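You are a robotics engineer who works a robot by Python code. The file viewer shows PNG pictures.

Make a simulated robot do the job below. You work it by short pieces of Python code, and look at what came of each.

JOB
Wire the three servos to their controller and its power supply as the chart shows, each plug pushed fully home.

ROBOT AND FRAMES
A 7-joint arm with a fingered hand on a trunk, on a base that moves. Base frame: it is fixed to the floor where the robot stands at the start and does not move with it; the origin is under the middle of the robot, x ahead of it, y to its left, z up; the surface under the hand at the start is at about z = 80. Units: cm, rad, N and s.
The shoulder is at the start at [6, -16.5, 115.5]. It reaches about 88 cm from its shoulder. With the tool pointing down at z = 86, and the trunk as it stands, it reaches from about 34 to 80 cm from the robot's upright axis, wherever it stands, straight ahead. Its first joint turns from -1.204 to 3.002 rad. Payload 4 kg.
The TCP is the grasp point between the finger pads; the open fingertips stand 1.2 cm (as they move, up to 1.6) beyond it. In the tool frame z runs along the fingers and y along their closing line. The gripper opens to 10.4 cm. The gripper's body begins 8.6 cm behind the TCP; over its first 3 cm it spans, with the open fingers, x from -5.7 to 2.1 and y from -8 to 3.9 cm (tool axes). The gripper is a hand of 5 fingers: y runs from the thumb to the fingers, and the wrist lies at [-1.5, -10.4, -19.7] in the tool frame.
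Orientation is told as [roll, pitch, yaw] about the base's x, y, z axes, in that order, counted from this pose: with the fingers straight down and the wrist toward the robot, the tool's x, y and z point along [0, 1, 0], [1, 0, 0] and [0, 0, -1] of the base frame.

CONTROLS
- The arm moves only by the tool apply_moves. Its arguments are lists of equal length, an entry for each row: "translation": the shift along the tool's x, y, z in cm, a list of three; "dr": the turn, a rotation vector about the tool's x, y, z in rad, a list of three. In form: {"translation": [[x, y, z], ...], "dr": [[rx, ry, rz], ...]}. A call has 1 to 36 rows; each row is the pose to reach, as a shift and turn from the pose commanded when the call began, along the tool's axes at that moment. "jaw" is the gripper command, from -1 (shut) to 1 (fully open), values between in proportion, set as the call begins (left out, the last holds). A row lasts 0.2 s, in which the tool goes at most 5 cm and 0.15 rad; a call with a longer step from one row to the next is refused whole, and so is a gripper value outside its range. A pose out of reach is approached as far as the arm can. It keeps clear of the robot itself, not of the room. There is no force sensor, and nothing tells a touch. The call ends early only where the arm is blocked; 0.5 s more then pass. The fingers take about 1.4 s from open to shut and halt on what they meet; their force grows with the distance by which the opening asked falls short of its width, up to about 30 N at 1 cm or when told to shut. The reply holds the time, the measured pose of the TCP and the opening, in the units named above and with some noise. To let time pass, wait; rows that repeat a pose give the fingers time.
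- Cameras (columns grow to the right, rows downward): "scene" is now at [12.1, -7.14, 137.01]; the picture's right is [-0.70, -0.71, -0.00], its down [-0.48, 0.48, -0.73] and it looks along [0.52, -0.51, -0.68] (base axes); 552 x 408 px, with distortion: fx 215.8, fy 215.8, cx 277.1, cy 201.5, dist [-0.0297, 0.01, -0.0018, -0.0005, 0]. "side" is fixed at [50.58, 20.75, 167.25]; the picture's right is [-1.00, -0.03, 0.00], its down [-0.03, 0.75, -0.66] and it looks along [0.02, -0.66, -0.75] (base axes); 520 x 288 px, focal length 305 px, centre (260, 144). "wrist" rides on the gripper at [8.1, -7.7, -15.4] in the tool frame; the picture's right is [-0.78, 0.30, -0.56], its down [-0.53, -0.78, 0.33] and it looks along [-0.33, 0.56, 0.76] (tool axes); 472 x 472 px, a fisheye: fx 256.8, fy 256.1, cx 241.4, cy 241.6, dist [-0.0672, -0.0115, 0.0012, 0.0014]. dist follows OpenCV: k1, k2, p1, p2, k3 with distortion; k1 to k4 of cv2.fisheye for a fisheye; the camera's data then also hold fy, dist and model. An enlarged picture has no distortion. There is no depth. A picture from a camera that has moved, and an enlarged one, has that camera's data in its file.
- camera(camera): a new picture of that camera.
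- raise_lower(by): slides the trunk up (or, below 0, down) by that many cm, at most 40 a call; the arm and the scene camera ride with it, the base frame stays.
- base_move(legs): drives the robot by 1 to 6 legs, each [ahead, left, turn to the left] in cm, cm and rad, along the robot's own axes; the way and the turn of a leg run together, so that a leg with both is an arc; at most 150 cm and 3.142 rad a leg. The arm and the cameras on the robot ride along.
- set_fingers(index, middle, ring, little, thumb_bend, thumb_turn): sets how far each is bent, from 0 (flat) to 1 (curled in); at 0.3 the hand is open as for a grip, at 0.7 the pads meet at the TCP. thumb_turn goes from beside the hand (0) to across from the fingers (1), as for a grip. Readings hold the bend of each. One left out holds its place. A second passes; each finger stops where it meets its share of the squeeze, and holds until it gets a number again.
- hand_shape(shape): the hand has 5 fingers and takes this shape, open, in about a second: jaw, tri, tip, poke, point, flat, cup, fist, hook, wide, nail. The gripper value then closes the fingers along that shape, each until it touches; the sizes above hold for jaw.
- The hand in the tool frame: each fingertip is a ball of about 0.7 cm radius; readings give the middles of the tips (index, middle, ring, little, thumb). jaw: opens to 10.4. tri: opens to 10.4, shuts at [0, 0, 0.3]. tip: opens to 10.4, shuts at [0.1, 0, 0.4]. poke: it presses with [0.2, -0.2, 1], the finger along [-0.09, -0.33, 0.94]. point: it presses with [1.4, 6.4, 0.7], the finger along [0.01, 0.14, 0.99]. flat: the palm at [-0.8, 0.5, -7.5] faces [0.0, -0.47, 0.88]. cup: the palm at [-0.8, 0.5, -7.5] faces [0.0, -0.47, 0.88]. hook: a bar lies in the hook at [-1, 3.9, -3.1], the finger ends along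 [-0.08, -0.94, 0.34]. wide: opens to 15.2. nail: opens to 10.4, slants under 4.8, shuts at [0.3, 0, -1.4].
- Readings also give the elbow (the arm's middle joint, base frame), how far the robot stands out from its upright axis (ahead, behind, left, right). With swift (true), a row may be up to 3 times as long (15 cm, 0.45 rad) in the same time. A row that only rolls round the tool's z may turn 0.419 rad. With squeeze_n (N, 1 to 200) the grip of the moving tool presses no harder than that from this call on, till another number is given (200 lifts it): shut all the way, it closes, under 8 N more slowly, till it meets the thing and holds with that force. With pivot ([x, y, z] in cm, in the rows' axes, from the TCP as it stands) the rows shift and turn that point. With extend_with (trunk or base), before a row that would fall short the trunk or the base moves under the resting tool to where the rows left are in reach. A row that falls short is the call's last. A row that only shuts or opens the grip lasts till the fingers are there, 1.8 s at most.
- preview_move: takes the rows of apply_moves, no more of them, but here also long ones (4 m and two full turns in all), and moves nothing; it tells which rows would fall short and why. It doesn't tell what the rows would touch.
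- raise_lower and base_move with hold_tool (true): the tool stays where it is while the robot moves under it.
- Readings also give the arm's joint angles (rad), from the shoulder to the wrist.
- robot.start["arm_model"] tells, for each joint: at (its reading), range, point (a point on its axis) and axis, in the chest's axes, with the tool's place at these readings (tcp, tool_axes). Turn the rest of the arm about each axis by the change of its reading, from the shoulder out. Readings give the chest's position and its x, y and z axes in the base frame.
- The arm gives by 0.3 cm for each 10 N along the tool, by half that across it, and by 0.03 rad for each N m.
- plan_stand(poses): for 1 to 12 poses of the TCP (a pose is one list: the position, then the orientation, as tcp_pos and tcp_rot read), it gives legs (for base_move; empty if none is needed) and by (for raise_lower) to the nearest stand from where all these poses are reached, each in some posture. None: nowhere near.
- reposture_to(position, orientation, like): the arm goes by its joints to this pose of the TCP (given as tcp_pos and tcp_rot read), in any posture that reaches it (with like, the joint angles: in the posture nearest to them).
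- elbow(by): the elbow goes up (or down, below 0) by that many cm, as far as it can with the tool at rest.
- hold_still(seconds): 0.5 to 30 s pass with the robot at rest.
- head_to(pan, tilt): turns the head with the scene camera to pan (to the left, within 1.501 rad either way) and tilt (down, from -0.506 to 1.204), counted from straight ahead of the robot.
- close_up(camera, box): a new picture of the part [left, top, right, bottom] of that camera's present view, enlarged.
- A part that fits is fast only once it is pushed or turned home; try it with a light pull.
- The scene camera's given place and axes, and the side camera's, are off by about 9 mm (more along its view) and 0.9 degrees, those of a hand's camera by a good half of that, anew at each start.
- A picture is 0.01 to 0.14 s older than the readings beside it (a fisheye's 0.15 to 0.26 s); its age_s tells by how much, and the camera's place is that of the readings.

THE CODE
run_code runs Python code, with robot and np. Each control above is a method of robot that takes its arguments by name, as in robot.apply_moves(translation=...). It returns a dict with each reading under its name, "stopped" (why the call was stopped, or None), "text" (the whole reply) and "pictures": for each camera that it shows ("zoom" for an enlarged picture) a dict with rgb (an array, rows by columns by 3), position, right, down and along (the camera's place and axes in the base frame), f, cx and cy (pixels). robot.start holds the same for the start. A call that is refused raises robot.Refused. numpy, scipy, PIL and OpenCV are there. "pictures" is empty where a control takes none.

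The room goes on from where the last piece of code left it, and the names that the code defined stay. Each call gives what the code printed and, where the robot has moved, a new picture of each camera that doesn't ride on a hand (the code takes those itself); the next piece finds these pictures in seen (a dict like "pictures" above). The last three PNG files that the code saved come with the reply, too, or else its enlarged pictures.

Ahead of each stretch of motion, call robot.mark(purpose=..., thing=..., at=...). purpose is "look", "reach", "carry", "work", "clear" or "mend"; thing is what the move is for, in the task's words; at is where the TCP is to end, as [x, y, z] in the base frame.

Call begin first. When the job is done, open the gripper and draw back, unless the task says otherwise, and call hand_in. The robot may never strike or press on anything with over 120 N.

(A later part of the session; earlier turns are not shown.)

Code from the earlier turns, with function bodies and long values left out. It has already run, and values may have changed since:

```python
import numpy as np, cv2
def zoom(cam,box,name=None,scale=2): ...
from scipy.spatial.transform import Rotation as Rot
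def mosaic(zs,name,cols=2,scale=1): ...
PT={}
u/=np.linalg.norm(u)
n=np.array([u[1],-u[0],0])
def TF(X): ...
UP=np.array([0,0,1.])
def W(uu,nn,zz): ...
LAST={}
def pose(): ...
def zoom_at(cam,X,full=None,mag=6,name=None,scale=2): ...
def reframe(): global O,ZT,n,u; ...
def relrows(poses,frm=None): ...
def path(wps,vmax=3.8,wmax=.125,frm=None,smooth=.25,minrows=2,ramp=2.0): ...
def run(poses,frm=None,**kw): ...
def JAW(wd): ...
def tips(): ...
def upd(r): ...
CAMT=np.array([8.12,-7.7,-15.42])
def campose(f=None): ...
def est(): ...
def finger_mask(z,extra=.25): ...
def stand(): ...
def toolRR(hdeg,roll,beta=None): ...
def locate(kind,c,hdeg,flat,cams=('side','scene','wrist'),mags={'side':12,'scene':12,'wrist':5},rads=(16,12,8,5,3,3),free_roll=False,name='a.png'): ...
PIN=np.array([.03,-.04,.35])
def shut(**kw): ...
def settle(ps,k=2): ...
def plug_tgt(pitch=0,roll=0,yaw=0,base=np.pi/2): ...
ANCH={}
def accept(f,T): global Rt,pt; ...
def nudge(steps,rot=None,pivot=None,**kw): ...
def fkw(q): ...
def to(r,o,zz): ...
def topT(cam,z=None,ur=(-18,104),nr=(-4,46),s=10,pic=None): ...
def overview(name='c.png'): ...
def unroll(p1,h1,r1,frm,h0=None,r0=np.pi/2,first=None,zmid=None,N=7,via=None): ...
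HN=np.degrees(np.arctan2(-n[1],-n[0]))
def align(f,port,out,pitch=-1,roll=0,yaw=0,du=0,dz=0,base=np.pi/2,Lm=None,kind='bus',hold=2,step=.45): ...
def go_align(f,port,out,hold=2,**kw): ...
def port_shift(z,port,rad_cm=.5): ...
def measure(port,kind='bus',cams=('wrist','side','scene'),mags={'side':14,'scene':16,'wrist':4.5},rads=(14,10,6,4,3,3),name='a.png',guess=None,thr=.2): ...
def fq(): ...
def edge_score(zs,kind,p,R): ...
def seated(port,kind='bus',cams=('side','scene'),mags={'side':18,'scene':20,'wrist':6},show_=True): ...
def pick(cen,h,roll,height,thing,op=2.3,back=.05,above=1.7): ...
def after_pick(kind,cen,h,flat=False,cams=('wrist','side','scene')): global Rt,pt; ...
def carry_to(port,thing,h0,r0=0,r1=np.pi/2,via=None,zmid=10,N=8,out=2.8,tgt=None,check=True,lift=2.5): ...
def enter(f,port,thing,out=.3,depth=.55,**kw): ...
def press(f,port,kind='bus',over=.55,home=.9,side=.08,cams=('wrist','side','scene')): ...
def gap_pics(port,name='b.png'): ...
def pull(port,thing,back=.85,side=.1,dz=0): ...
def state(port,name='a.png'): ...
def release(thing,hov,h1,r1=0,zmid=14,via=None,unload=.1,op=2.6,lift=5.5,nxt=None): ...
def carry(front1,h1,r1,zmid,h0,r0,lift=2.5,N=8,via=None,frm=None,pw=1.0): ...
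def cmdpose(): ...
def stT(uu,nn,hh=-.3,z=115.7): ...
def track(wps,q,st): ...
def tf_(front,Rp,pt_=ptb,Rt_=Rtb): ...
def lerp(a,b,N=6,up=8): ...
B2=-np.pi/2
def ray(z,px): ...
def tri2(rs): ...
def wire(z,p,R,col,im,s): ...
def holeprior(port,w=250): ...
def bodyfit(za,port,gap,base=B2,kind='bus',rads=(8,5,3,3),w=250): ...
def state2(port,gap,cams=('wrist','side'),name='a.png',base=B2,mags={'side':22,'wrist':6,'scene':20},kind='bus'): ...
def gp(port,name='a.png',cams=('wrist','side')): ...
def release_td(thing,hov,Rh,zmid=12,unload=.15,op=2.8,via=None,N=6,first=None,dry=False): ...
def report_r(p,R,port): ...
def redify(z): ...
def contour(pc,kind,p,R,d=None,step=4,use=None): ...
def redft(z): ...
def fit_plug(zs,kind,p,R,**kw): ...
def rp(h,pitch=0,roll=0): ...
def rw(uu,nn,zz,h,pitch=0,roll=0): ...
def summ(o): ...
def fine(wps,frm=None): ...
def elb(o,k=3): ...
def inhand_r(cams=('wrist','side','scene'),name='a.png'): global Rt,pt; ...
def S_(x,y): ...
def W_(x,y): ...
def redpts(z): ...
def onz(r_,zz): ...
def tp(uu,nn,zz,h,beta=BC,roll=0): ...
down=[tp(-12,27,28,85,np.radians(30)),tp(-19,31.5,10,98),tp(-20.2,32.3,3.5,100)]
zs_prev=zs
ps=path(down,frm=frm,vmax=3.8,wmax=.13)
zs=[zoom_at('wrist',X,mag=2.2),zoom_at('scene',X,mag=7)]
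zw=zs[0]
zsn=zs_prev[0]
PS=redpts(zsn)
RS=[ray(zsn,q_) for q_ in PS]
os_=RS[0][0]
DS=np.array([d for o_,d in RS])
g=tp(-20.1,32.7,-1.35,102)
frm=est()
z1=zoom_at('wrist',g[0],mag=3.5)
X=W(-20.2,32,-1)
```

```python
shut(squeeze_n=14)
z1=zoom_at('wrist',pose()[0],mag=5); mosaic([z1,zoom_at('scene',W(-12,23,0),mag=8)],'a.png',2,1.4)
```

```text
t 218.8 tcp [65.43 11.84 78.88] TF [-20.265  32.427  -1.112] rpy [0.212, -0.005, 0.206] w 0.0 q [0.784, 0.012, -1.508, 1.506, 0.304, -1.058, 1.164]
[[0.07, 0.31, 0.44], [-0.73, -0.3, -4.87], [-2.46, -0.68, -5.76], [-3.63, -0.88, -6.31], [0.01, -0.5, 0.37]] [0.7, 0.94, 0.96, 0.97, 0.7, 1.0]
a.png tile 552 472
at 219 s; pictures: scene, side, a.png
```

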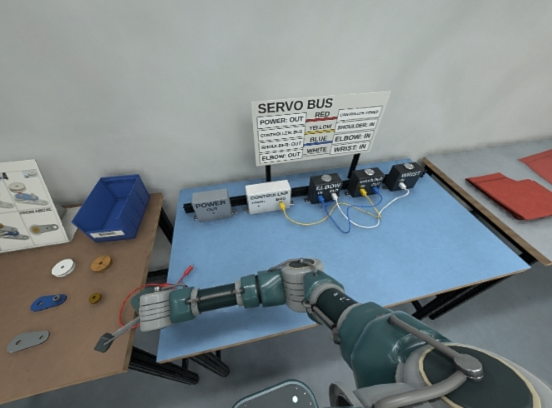

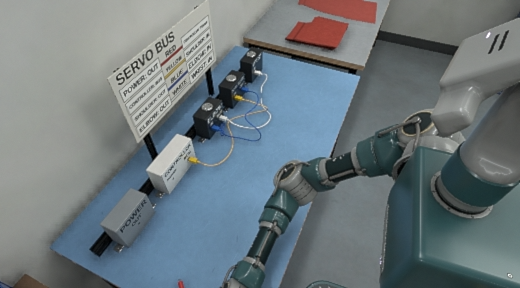

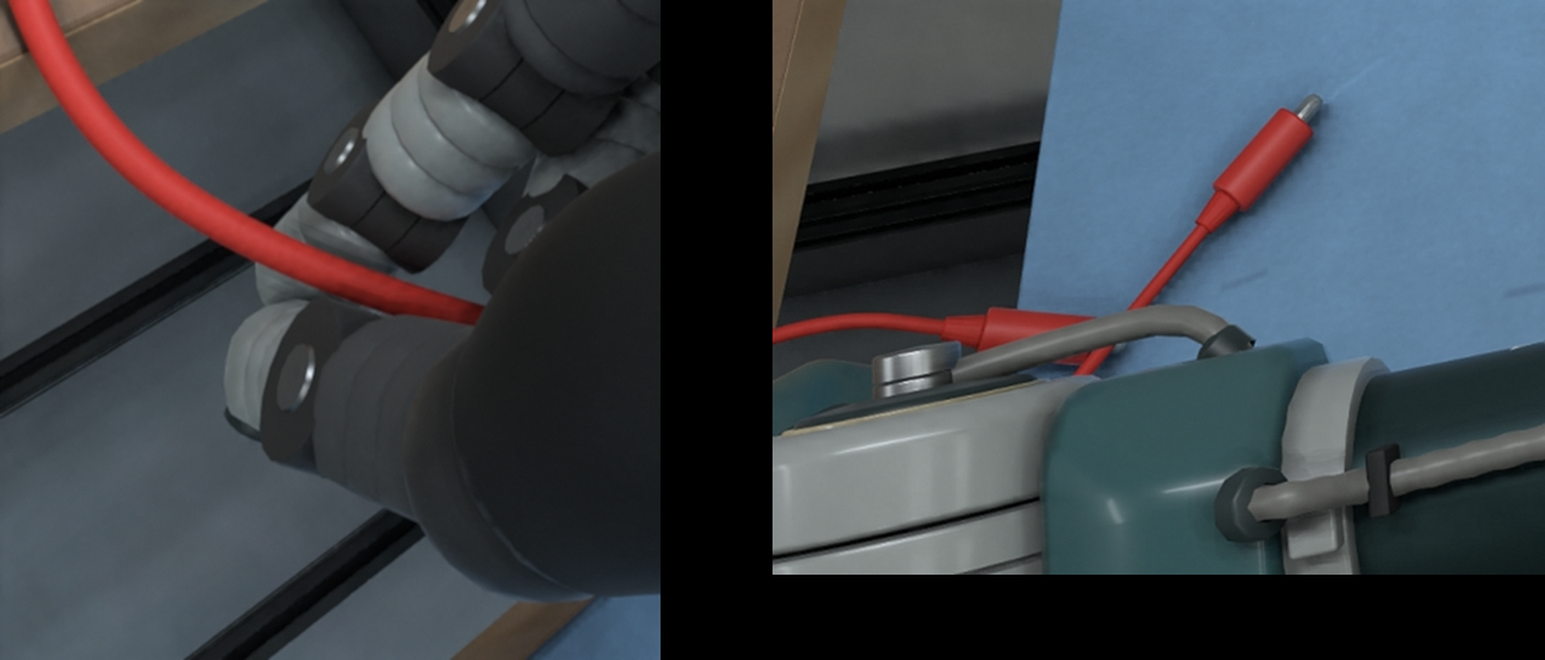

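```python
up=[tp(-19.5,31.5,3,102),tp(-15,28,14,98,np.radians(18)),tp(-8,25,25,88,np.radians(28)),tp(-2,23,31,72,np.radians(36))]
frm=est(); ps=path(up,frm=frm,vmax=2.6,wmax=.1,ramp=3); o=track(ps,np.array(LAST['joint angles']),stand()); print(summ(o))
r=robot.preview_move(**relrows(ps,frm)); print(len(ps),r['text'][:60]); assert 'every row is in reach' in r['text']
robot.mark(purpose='mend',thing='fallen red cable',at=[float(v) for v in up[-1][0]])
run(settle(ps,1),frm=frm); print(LAST['fingertips'],'elbow',TF(LAST['elbow']))
X=W(-2,23,15)
zs=[zoom_at('side',X,mag=2),zoom_at('scene',X,mag=2.5),zoom_at('wrist',X,mag=1.8)]; mosaic(zs,'a.png',3,1.1)
```

```text
reading vs camera pose [-0.093  0.017 -0.001] [0.026 0.034 0.141]
err 0.000 margin [1.94, 0.42, 1.06, 0.35, 2.07, 0.53, 1.5] minelbow 20 last [1.02, 0.5, -0.86, 2.17, 0.79, -1.48, 1.51]
19 every row is in reach
fingertips at the last pose, as now be
err [ 0.097  0.016 -0.028] [-0.199  0.004  0.124]
t 226.5 tcp [ 67.3   -8.85 111.23] TF [-1.825 22.859 31.238] rpy [0.625, -0.001, -0.312] w 0.0 q [1.025, 0.482, -0.862, 2.169, 0.78, -1.501, 1.508]
[[0.17, 0.38, 0.44], [-0.86, -0.22, -5.89], [-2.41, -0.54, -6.56], [-3.76, -0.48, -6.96], [-0.16, -0.39, 0.23]] elbow [37.899 35.571 28.778]
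a.png tile 552 472
at 227 s; pictures: scene, side, a.png
```

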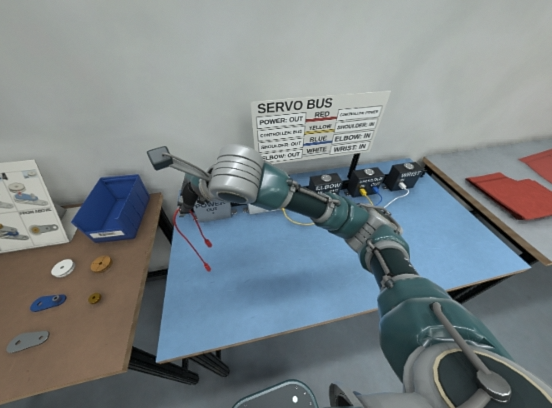

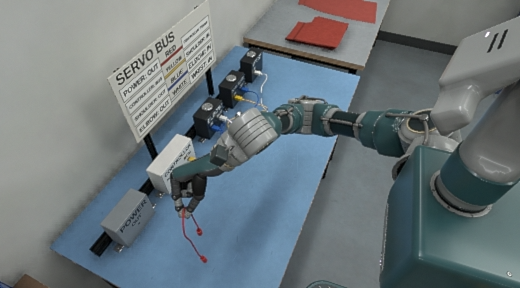

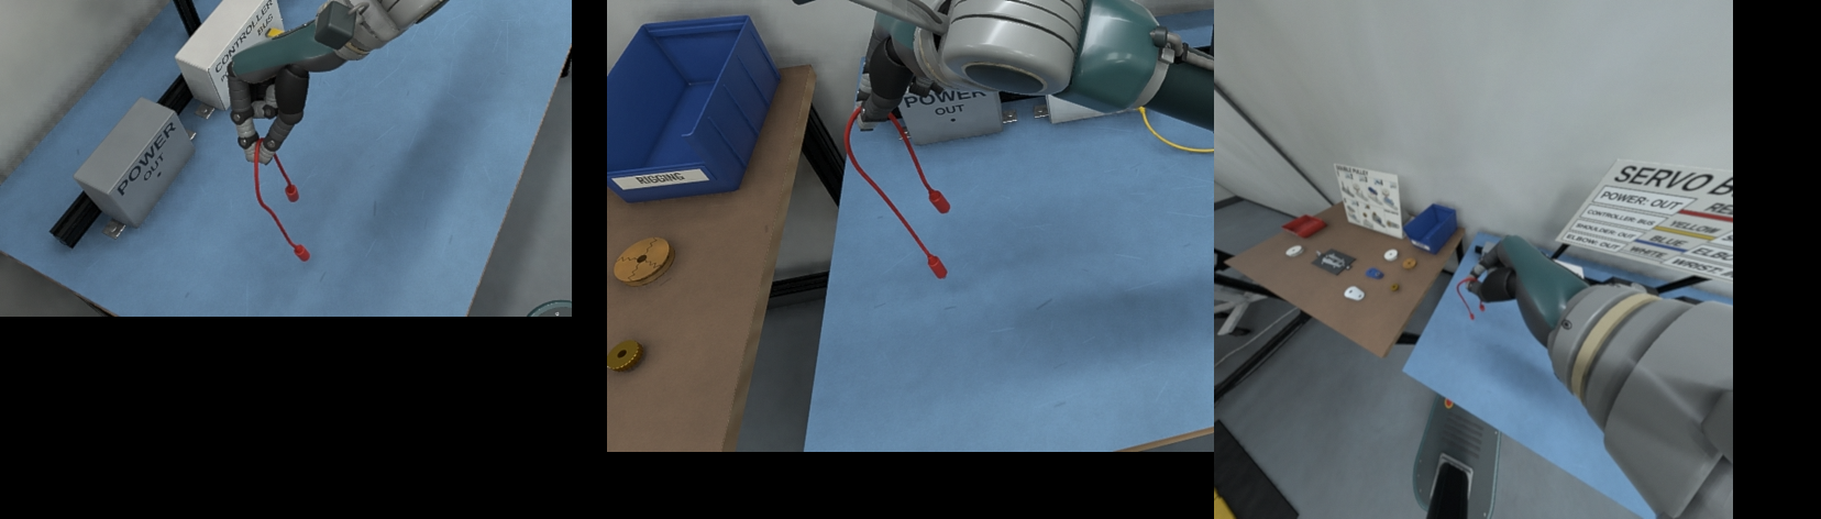

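```python
for a,b in [((303,254),(938,267)),((292,193),(940,203))]:
    X,e=tri2([ray(zs[0],np.array(a)/1.1),ray(zs[1],np.array([b[0]-607,b[1]])/1.1)]); print(TF(X),e[0])
lay=[tp(2,22,24,62,np.radians(36)),tp(9,22,17,48,np.radians(34)),tp(17,22,10,32,np.radians(30)),tp(25,22,4.5,18,np.radians(27)),tp(31,22,1.4,10,np.radians(25))]
o=track(fine(lay),np.array(LAST['joint angles']),stand()); print(summ(o)); elb(o)
```

```text
[-1.638 23.531  6.294] 0.05433319713042087
[ 0.927 22.311 16.701] 0.08561172578645036
err 0.000 margin [1.41, 0.91, 1.64, 0.23, 2.11, 0.53, 0.76] minelbow 23 last [0.26, 0.97, -0.86, 2.06, 0.04, -1.4, 2.24]
    [[39, 36, 28], [44, 42, 24], [48, 48, 23], [50, 52, 23], [52, 55, 24], [53, 55, 24]]
at 227 s; pictures: none, as the robot has not moved
```

```python
d_=np.radians
lay=[tp(-.5,18.5,26.5,68,d_(34)),tp(5,23.5,20.5,64,d_(30)),tp(10,28,15.5,60,d_(26)),tp(19,26.5,8.5,42,d_(24)),tp(27,22.5,3.7,22,d_(24)),tp(31,20.5,1.5,12,d_(24))]
frm=est(); ps=path(lay,frm=frm,vmax=2.4,wmax=.1,ramp=3,smooth=.2); o=track(ps,np.array(LAST['joint angles']),stand()); print(summ(o))
r=robot.preview_move(**relrows(ps,frm)); print(len(ps),r['text'][:60]); assert 'every row is in reach' in r['text']
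robot.mark(purpose='mend',thing='fallen red cable',at=[float(v) for v in lay[-1][0]])
run(settle(ps,1),frm=frm); print(LAST['fingertips'],'elbow',TF(LAST['elbow']))
def ov2(name='c.png',ur=(-18,60)):
    mosaic([topT('scene',ur=ur,s=11,pic=zoom('scene',[140,170,420,377])),topT('side',ur=ur,s=11,pic=zoom('side',[50,95,400,288]))],name,2)
ov2()
```

```text
reading vs camera pose [-0.042  0.032  0.114] [-0.025 -0.016 -0.081]
err 0.000 margin [1.46, 0.89, 1.59, 0.11, 2.08, 0.53, 0.81] minelbow 25 last [0.31, 0.97, -0.87, 2.02, 0.08, -1.37, 2.19]
25 every row is in reach
fingertips at the last pose, as now be
err [-0.183  0.057 -0.15 ] [ 0.102  0.073 -0.037]
t 233.2 tcp [ 56.71 -40.14  81.65] TF [31.145 20.809  1.658] rpy [0.418, 0.002, -1.362] w 0.0 q [0.307, 0.969, -0.873, 2.035, 0.077, -1.391, 2.194]
[[0.17, 0.38, 0.44], [-0.86, -0.22, -5.89], [-2.41, -0.54, -6.56], [-3.76, -0.48, -6.96], [-0.16, -0.39, 0.23]] elbow [52.224 54.02  24.638]
c.png tile 858 550
at 233 s; pictures: scene, side, c.png
```

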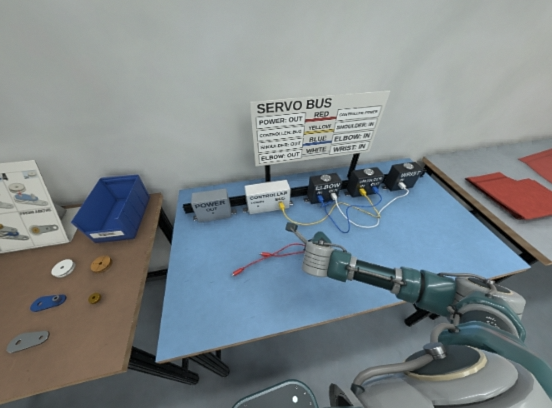

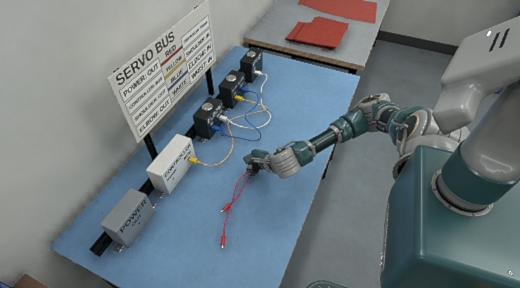

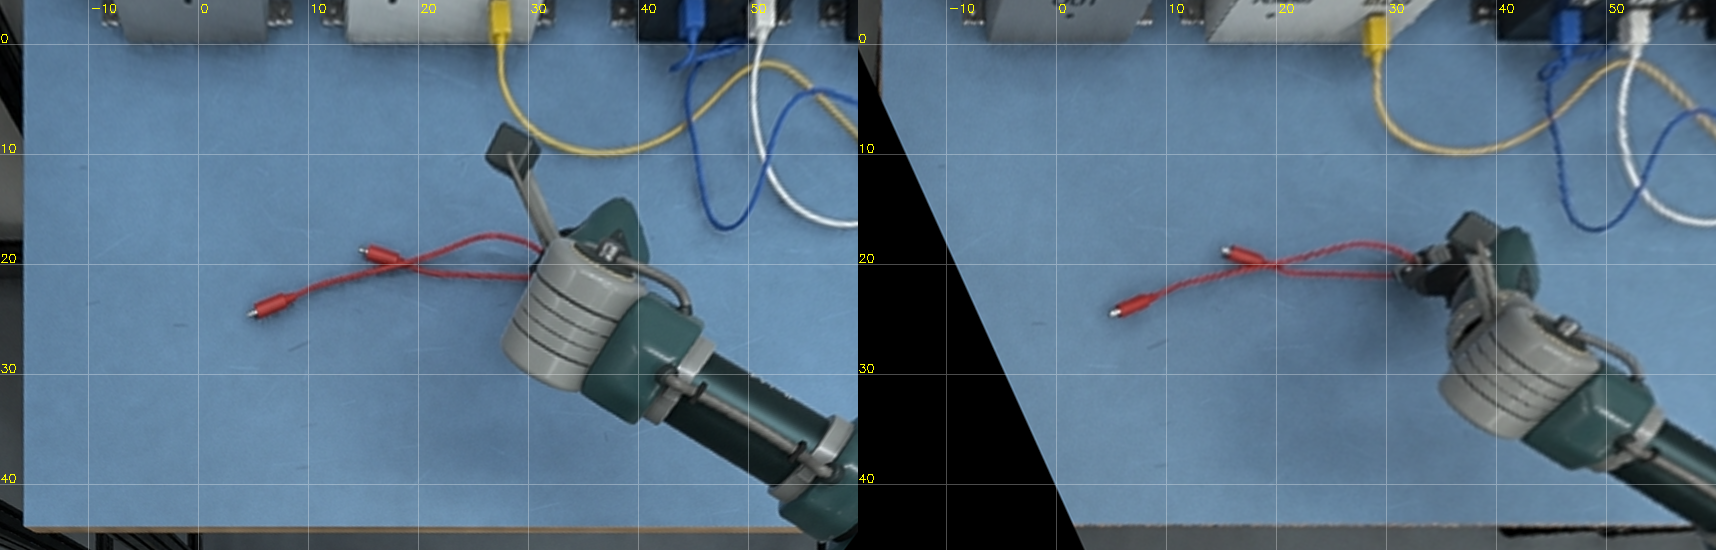

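```python
X=W(21,20,.5)
zs=[zoom_at('side',X,mag=7),zoom_at('scene',W(15,20.5,.5),mag=10),zoom_at('wrist',W(28,20,.5),mag=2)]; mosaic(zs,'a.png',3,1.15)
```

```text
a.png tile 552 472
at 233 s; pictures: a.png
```

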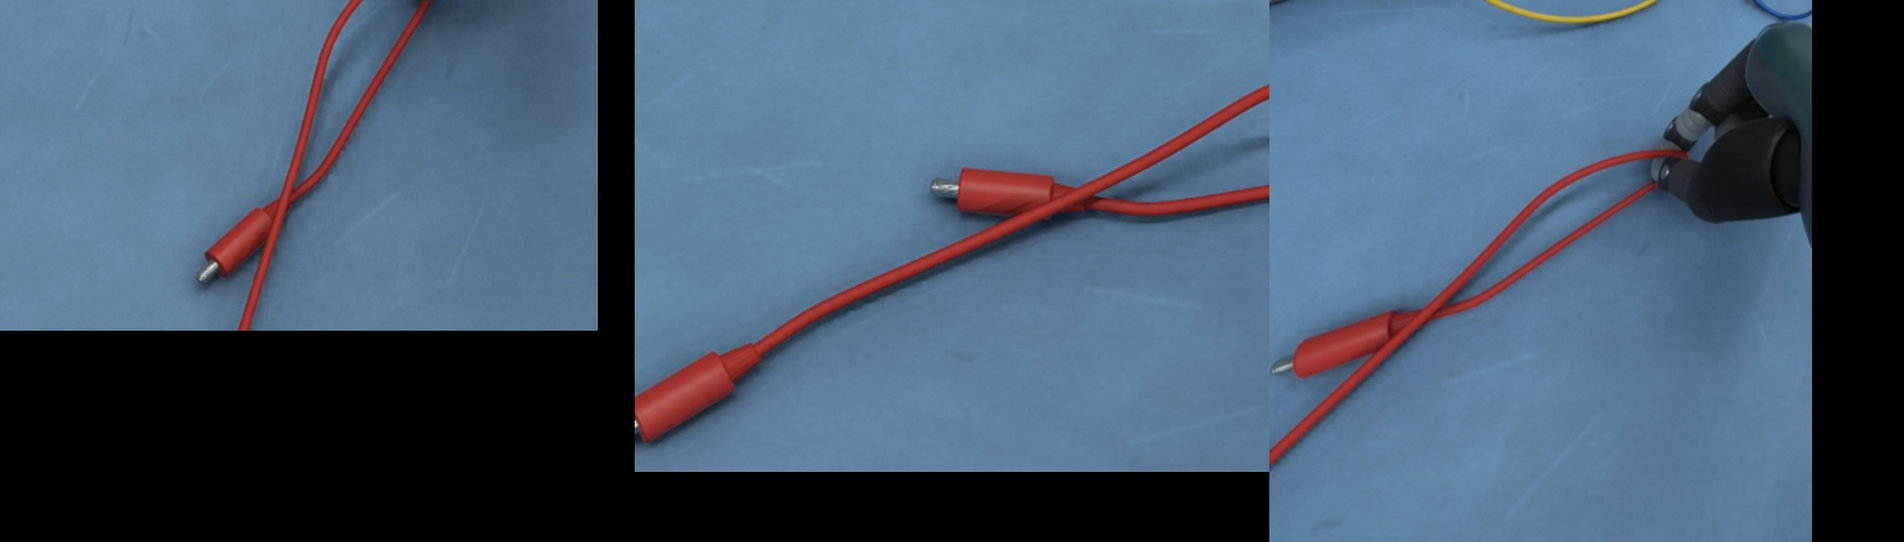

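```python
p,R=pose()
robot.mark(purpose='clear',thing='red cable',at=[float(v) for v in p+UP*7])
run([(p-UP*.15,R),(p-UP*.2,R),(p-UP*.2,R)]+path([(p+UP*2.5,R),(p+UP*7-u*1.5,R)],frm=(p-UP*.2,R),vmax=2.6),frm=(p,R),jaw=JAW(3.2))
ov2()
X=W(28,20,1); mosaic([zoom_at('side',X,mag=5),zoom_at('wrist',X,mag=2)],'a.png',2,1.2)
```

```text
err [0.032 0.042 0.07 ] [-0.112 -0.024 -0.   ]
t 235.2 tcp [ 57.31 -38.71  88.72] TF [29.594 20.796  8.728] rpy [0.418, 0.0, -1.362] w 3.24 q [0.407, 0.99, -0.826, 2.185, 0.195, -1.573, 2.133]
c.png tile 858 550
a.png tile 520 472
at 236 s; pictures: scene, side, c.png, a.png
```

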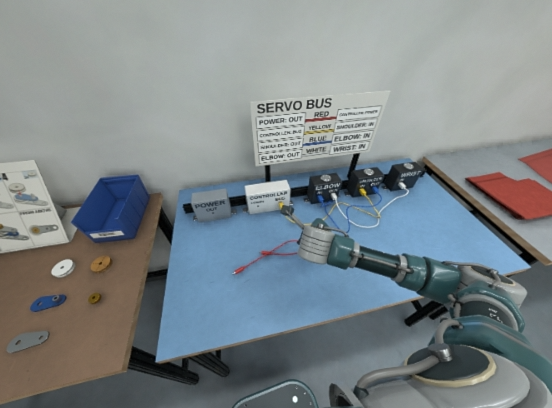

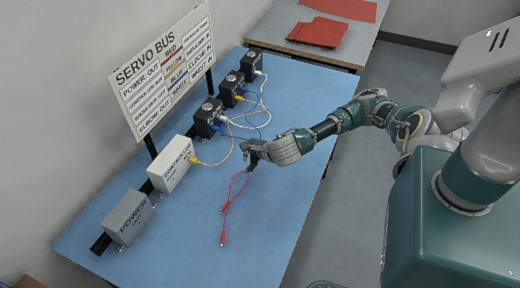

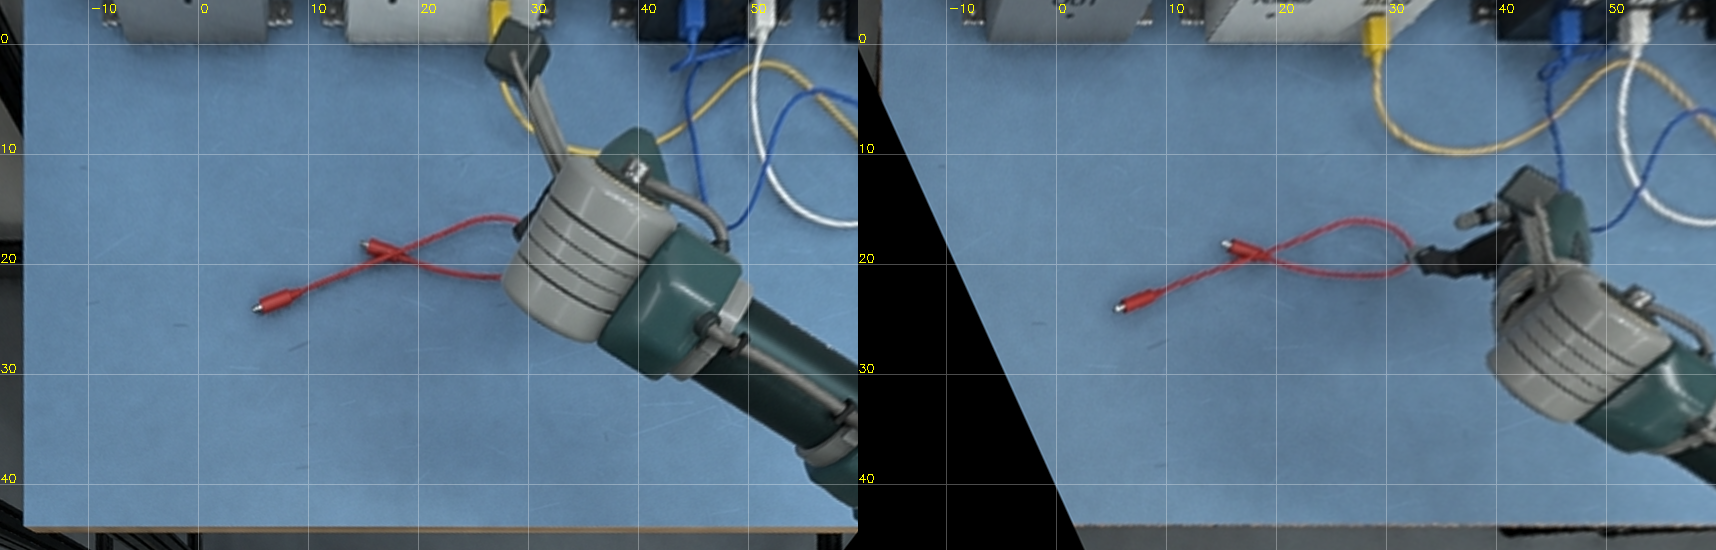

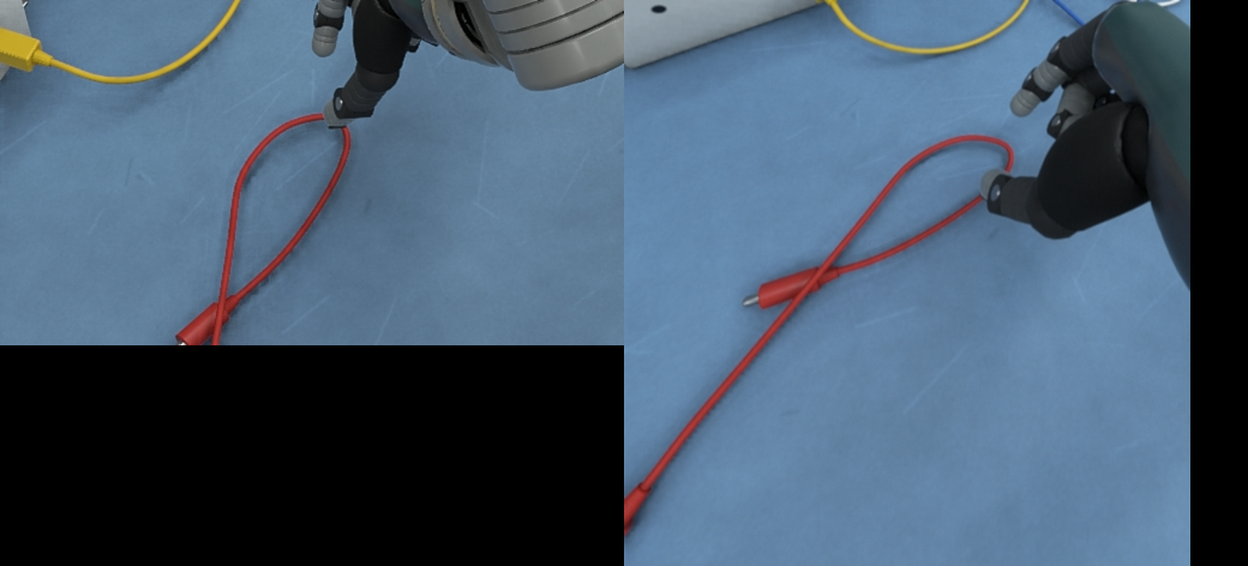

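```python
f=state2('con_bus',.4,cams=('side','scene'),name='a.png')
f,za,T=measure('con_bus',cams=('side','scene'),guess=(PT['con_bus']+n*.4,plug_tgt(0,0,0,B2)),name=None)
BY=np.radians(36); Ry=toolRR(HN,0,BY); gy=(PT['con_bus']+n*(.4+1.5)+UP*.1-Ry@PIN,Ry)
wy=[(W(27,10,10),toolRR(HN+8,0,BY)),(gy[0]+UP*3+n*.6,Ry),gy]
o=track(fine(wy),np.array(LAST['joint angles']),stand()); print(summ(o)); elb(o); print('cam',TF(gy[0]+Ry@CAMT))
```

```text
side [-0.01 -0.02] 0.48   scene [-0.05 -0.02] 0.44
tip vs port: right -0.02 out -0.80 up -0.02 | yaw(left+) 1.7 pitch(up+) -1.2 roll(right side up+) 3.0
   gap 0.5 rms 0.43 72
tip vs port: right -0.06 out -0.88 up 0.04 | yaw(left+) 4.1 pitch(up+) 2.7 roll(right side up+) 1.1
   gap 0.41 rms 0.49 123
a.png tile 552 411
   side shift cm [-0.005 -0.041] 0.48
   scene shift cm [-0.052 -0.016] 0.41
tip vs port: right 0.02 out -0.89 up -0.13 | yaw(left+) 2.5 pitch(up+) -0.5 roll(right side up+) 1.5
  rms 0.51 116 moved in hand [14.078  9.077 10.177]
err 0.000 margin [1.57, 0.78, 1.7, 0.36, 2.68, 0.26, 0.55] minelbow 21 last [0.73, 0.38, -0.86, 1.28, -0.11, -1.61, 2.45]
    [[52, 52, 25], [45, 47, 21], [37, 41, 21], [35, 40, 21]]
cam [18.729  4.621 22.164]
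at 236 s; pictures: a.png
```

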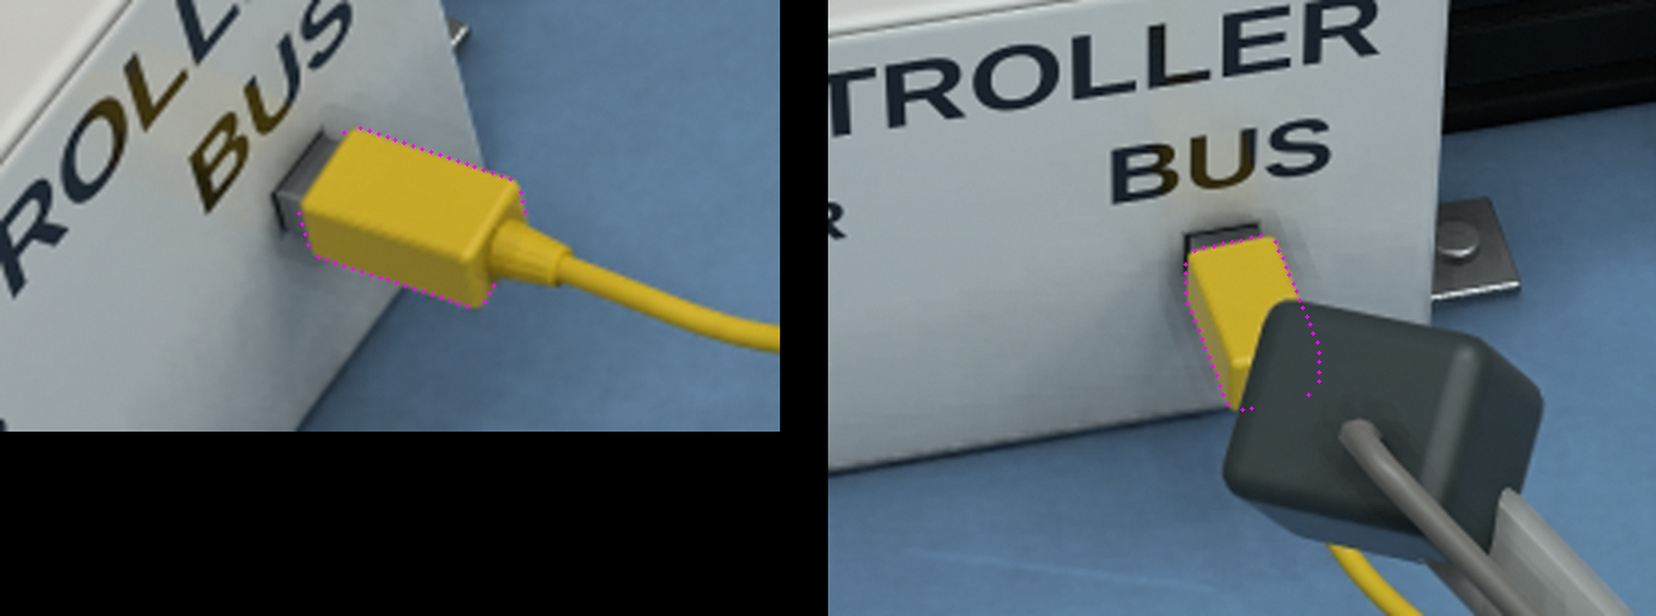

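```python
gy=(PT['con_bus']+n*(.42+1.55)+UP*.15+u*.06-Ry@PIN,Ry)
wy=[(W(27.5,10,10),toolRR(HN+8,0,BY)),(gy[0]+UP*3+n*.8,Ry),gy]
frm=est(); ps=path(wy,frm=frm,vmax=3.0,wmax=.12,smooth=.2); r=robot.preview_move(**relrows(ps,frm)); assert 'every row is in reach' in r['text']
robot.mark(purpose='reach',thing='yellow plug in CONTROLLER BUS',at=[float(v) for v in gy[0]])
run(settle(ps),frm=frm,jaw=JAW(2.8)); print('elbow',TF(LAST['elbow']))
f=state2('con_bus',.42)
p,R=campose(); print('tips in plug',((np.array(LAST['fingertips'])[[0,4]]@R.T+p-f['p'])@f['R']).round(2),'port shift',ANCH['wrist','con_bus'])
z=zoom_at('wrist',PT['con_bus']+n*1.5,mag=6); fw=fit_plug([finger_mask(z,.1)],'bus',f['p'],f['R'],prior=lambda pp,RR:[(pp[2]-f['p'][2])*100]+list(Rot.from_matrix(RR@f['R'].T).as_rotvec()*300),rads=(16,12,8,5,3,3))
print('unanchored',((np.array(LAST['fingertips'])[[0,4]]@R.T+p-fw['p'])@fw['R']).round(2),fw['rms'])
```

```text
reading vs camera pose [-0.029  0.062  0.112] [0.215 0.069 0.018]
err [-0.109  0.011 -0.198] [ 0.231  0.111 -0.1  ]
t 238.9 tcp [ 75.59 -42.87  84.76] TF [26.521  2.302  4.768] rpy [0.625, 0.003, -1.961] w 2.65 q [0.724, 0.393, -0.855, 1.312, -0.11, -1.623, 2.452]
elbow [35.63  40.93  20.398]
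   wrist [-0.06 -0.17] 0.33   side [-0.01 -0.02] 0.34
tip vs port: right -0.06 out -0.83 up 0.02 | yaw(left+) 3.2 pitch(up+) 1.5 roll(right side up+) 0.4
   gap 0.46 rms 0.53 124
tip vs port: right -0.05 out -0.83 up 0.00 | yaw(left+) 2.7 pitch(up+) 0.5 roll(right side up+) 0.9
   gap 0.47 rms 0.62 152
a.png tile 520 472
tips in plug [[-1.69 -2.09  0.08]
 [-1.47  2.17  0.33]] port shift [-0.064 -0.166]
unanchored [[-1.81 -1.94  0.07]
 [-1.58  2.32  0.31]] 0.5749115000557022
at 239 s; pictures: scene, side, a.png
```

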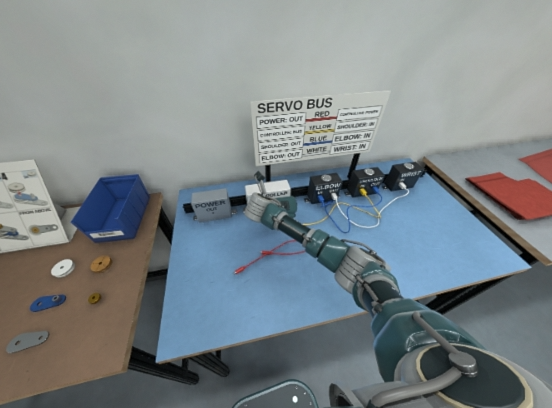

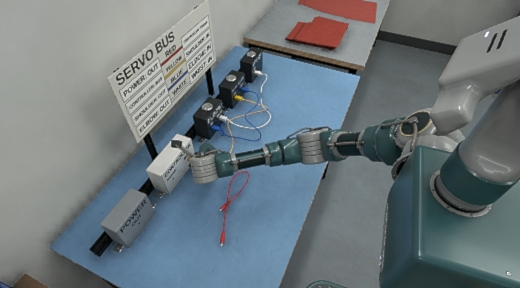

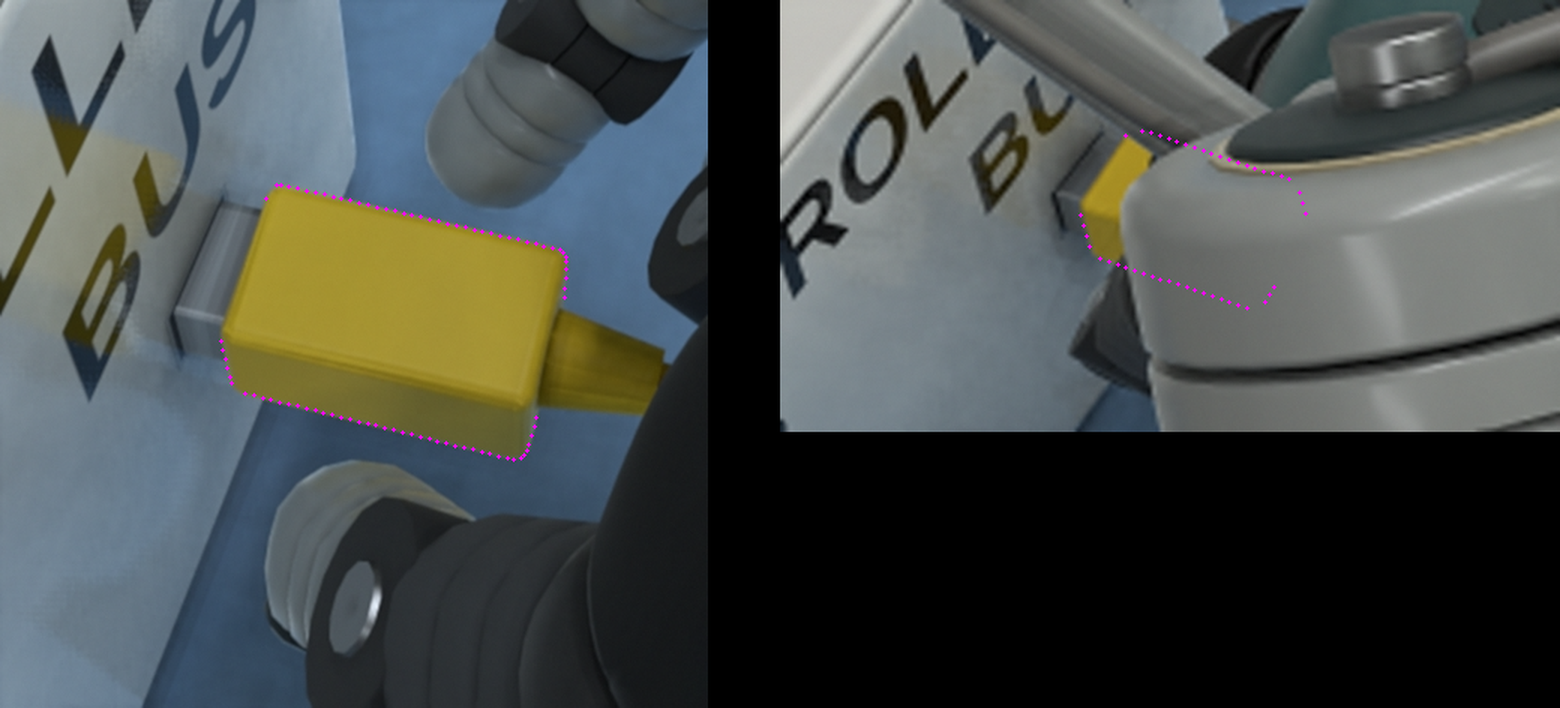

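```python
robot.mark(purpose='work',thing='yellow plug into CONTROLLER BUS',at=[float(v) for v in pose()[0]-n*.5])
shut(squeeze_n=200)
c=-u*.28
nudge([c*.6-n*.1,c-n*.3,c-n*.5,c-n*.5,c-n*.5]); print(fq())
f=state2('con_bus',.35)
```

```text
t 240.0 tcp [ 75.6  -42.91  84.73] TF [26.554  2.277  4.738] rpy [0.625, 0.003, -1.961] w 0.89 q [0.724, 0.393, -0.855, 1.312, -0.11, -1.623, 2.452]
[[0.14, 1.04, 0.33], [-0.74, -0.27, -5.03], [-2.57, -0.66, -5.8], [-3.52, -0.82, -6.42], [0.0, -1.37, 0.36]] [0.67, 0.95, 0.97, 0.98, 0.65, 1.0]
err [-0.329 -0.08   0.17 ] [-0.071  0.277 -0.172]
t 241.2 tcp [ 75.84 -42.92  84.9 ] TF [26.472  2.052  4.908] rpy [0.621, 0.0, -1.964] w 0.72 q [0.735, 0.38, -0.855, 1.286, -0.11, -1.621, 2.445]
tcp n 2.05 / 2.14 chest n 71.08 scene n 57.00 tips [[0.1, 1.16, 0.41], [-0.07, -1.17, 0.23]]
   wrist [-0.09  0.1 ] 0.31   side [-0.01 -0.02] 0.29
tip vs port: right -0.09 out -0.86 up 0.06 | yaw(left+) 5.5 pitch(up+) 4.5 roll(right side up+) 4.1
   gap 0.43 rms 0.85 42
tip vs port: right -0.05 out -0.84 up -0.01 | yaw(left+) 3.3 pitch(up+) -0.2 roll(right side up+) 0.5
   gap 0.45 rms 0.77 68
a.png tile 520 472
at 241 s; pictures: scene, side, a.png
```

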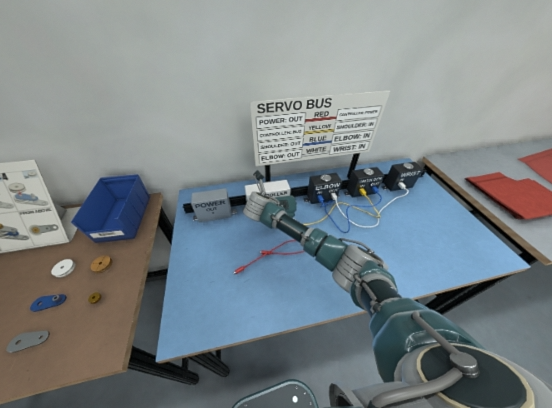

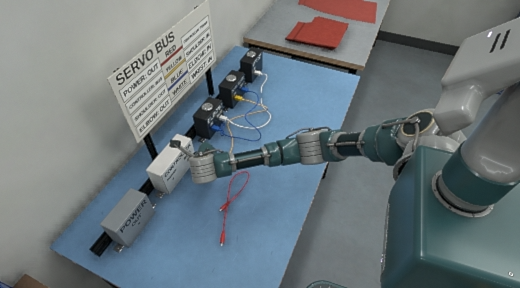

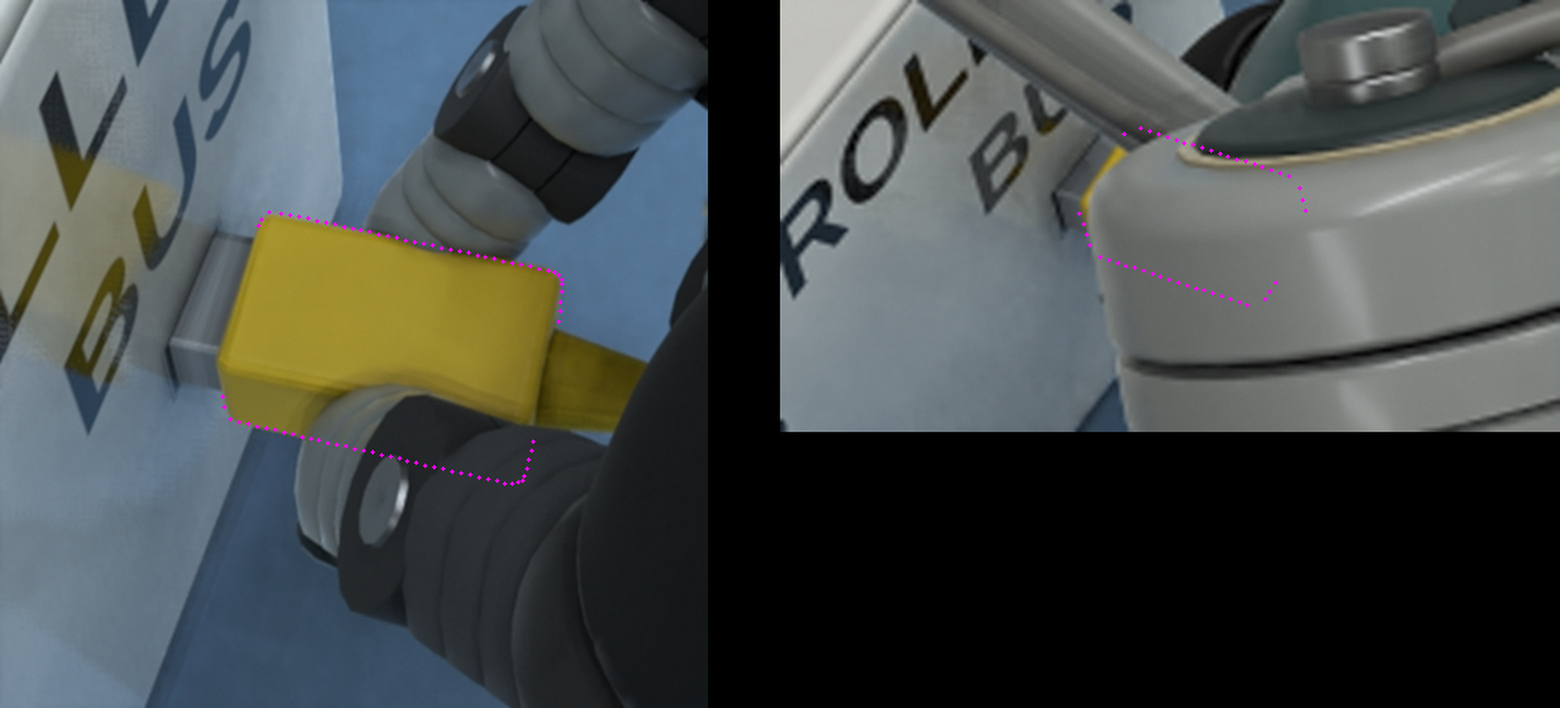

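```python
c=-u*.45
nudge([c*.5,c,c-n*.08,c-n*.08,c-n*.08]); print(fq())
f=state2('con_bus',.35,cams=('wrist',))
```

```text
err [-0.284 -0.126 -0.09 ] [-0.22   0.216 -0.344]
t 242.3 tcp [ 75.8  -42.66  84.81] TF [26.247  2.187  4.818] rpy [0.619, -0.005, -1.97] w 0.76 q [0.74, 0.367, -0.857, 1.271, -0.115, -1.627, 2.447]
tcp n 2.19 / 2.07 chest n 71.11 scene n 57.10 tips [[0.05, 1.32, 0.56], [-0.11, -1.05, 0.14]]
   wrist [-0.07 -0.03] 0.3
tip vs port: right -0.02 out -0.90 up 0.00 | yaw(left+) 1.0 pitch(up+) 0.4 roll(right side up+) -2.7
   gap 0.4 rms 0.88 46
a.png tile 472 472
at 242 s; pictures: scene, side, a.png
```

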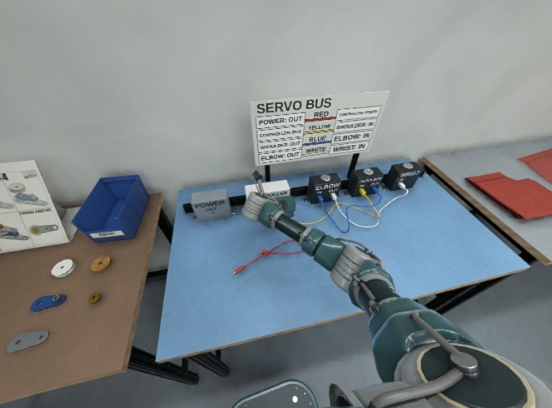

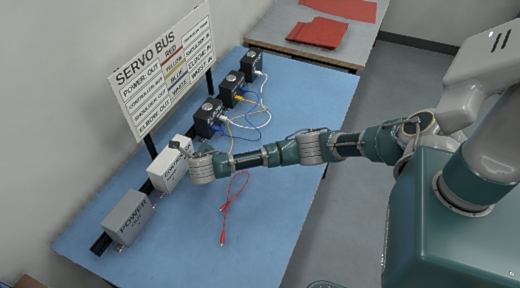

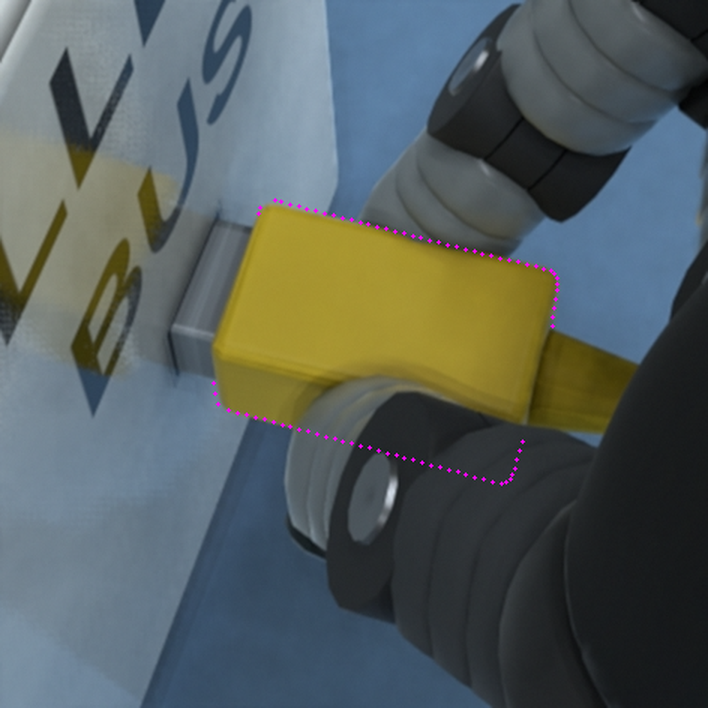

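```python
c=-u*.25
nudge([c*.6-n*.12,c-n*.28,c-n*.42,c-n*.42,c-n*.42]); print(fq())
f=state2('con_bus',.25,cams=('wrist',))
```

```text
err [ 0.057 -0.162 -0.03 ] [0. 0. 0.]
t 243.4 tcp [ 76.34 -42.75  84.78] TF [26.126  1.653  4.788] rpy [0.619, -0.005, -1.97] w 0.71 q [0.75, 0.354, -0.857, 1.246, -0.119, -1.62, 2.445]
tcp n 1.65 / 1.73 chest n 71.10 scene n 57.09 tips [[0.01, 1.45, 0.51], [0.03, -1.0, 0.18]]
   wrist [-0.15  0.09] 0.36
tip vs port: right 0.00 out -1.14 up -0.03 | yaw(left+) 0.2 pitch(up+) -1.6 roll(right side up+) 0.8
   gap 0.16 rms 0.92 44
a.png tile 472 472
at 243 s; pictures: scene, side, a.png
```

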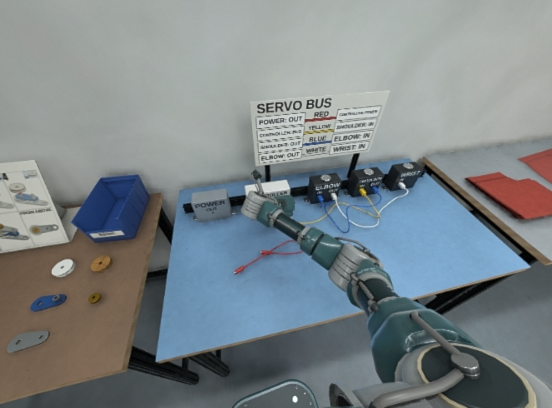

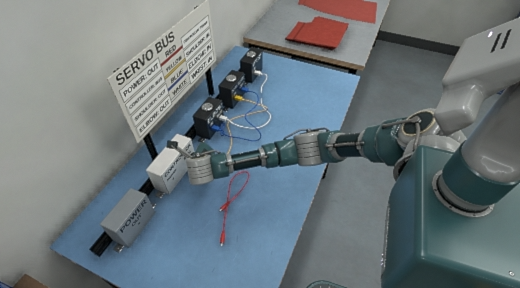

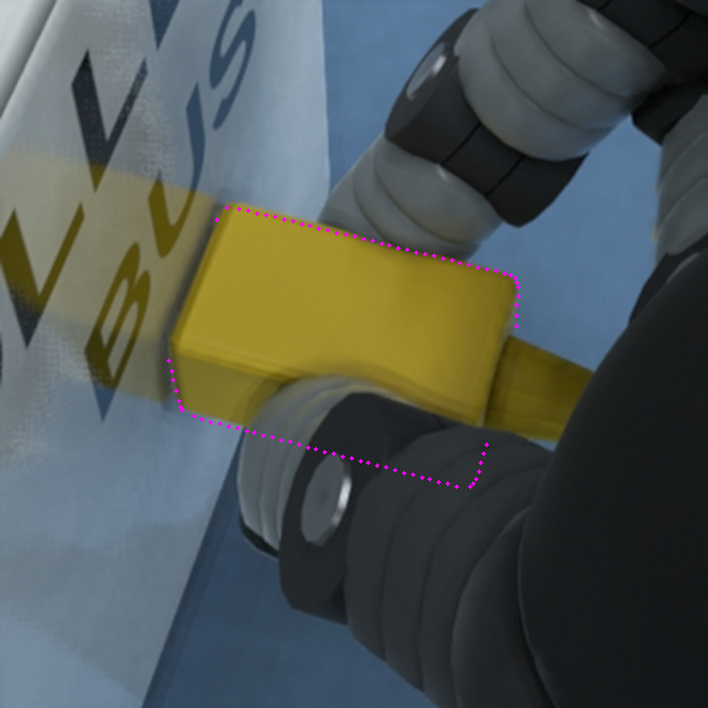

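```python
nudge([-n*.18,-n*.35,-n*.35,-n*.35]); print(fq())
z1=zoom_at('wrist',PT['con_bus']+n*.6,mag=9)
robot.mark(purpose='work',thing='yellow plug in CONTROLLER BUS',at=[float(v) for v in pose()[0]+n*.25]); c=u*.6; back=.95
mosaic([z1],'a.png',1,1.4)
```

```text
err [-0.094  0.233 -0.01 ] [ 0.075  0.03  -0.058]
t 244.4 tcp [ 76.57 -42.65  84.77] TF [25.946  1.478  4.778] rpy [0.618, -0.004, -1.971] w 0.75 q [0.757, 0.349, -0.855, 1.234, -0.117, -1.614, 2.442]
tcp n 1.48 / 1.57 chest n 71.17 scene n 57.17 tips [[0.02, 1.49, 0.54], [-0.23, -0.85, 0.13]]
a.png tile 472 472
at 244 s; pictures: scene, side, a.png
```

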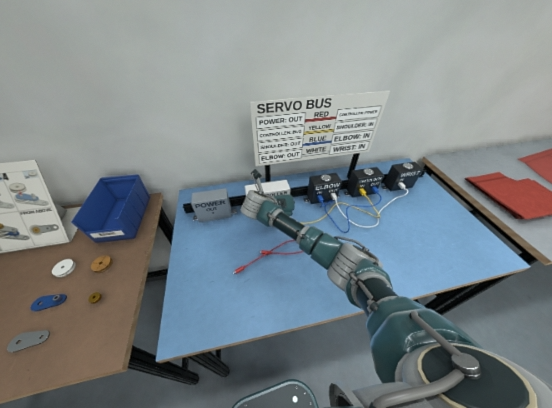

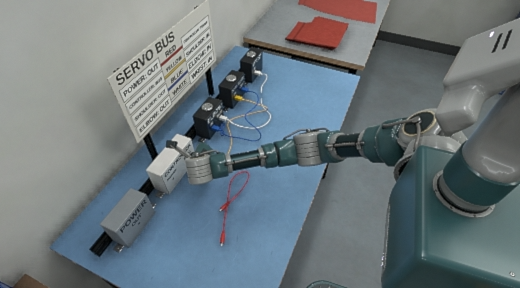

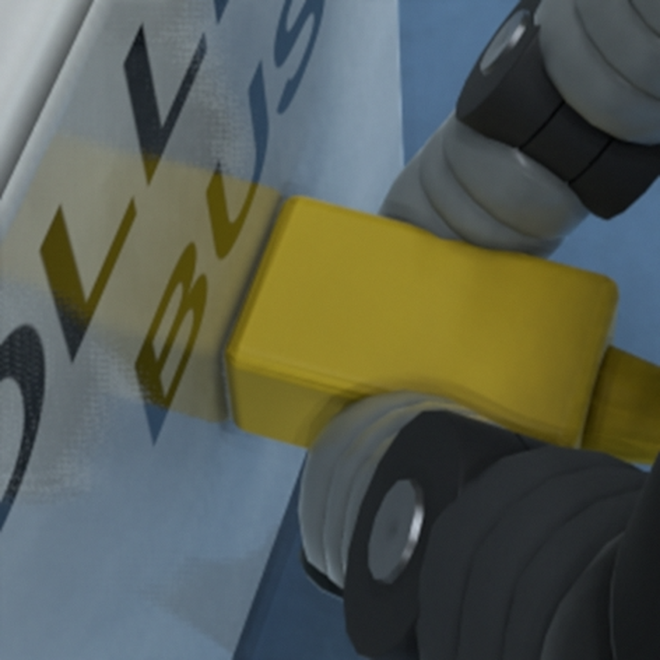

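```python
nudge([c*.5+n*back*.45,c+n*back*.85,c+n*back,c+n*back,c+n*back]); print(fq())
mosaic([zoom_at('wrist',PT['con_bus']+n*.6,mag=9)],'b.png',1,1.2)
c2,h2,f2=locate('red',W(7.3,23.3,.64),91,True,cams=('side','scene'),mags={'side':14,'scene':18},rads=(24,16,12,8,5,3,3))
```

```text
err [0.946 0.225 0.17 ] [ 0.149 -0.683  0.516]
t 245.4 tcp [ 76.41 -42.62  84.94] TF [25.979  1.638  4.948] rpy [0.628, 0.003, -1.962] w 0.75 q [0.735, 0.372, -0.848, 1.283, -0.119, -1.616, 2.445]
tcp n 1.64 / 1.58 chest n 70.80 scene n 56.63 tips [[0.02, 1.49, 0.54], [-0.09, -0.91, 0.1]]
b.png tile 472 472
centre [ 63.266 -17.068  80.717] TF [ 7.309 23.48   0.725] heading 89.5 pitch -0.0 roll -0.1 rms 0.54 152
a.png tile 552 411
at 245 s; pictures: scene, side, b.png, a.png
```

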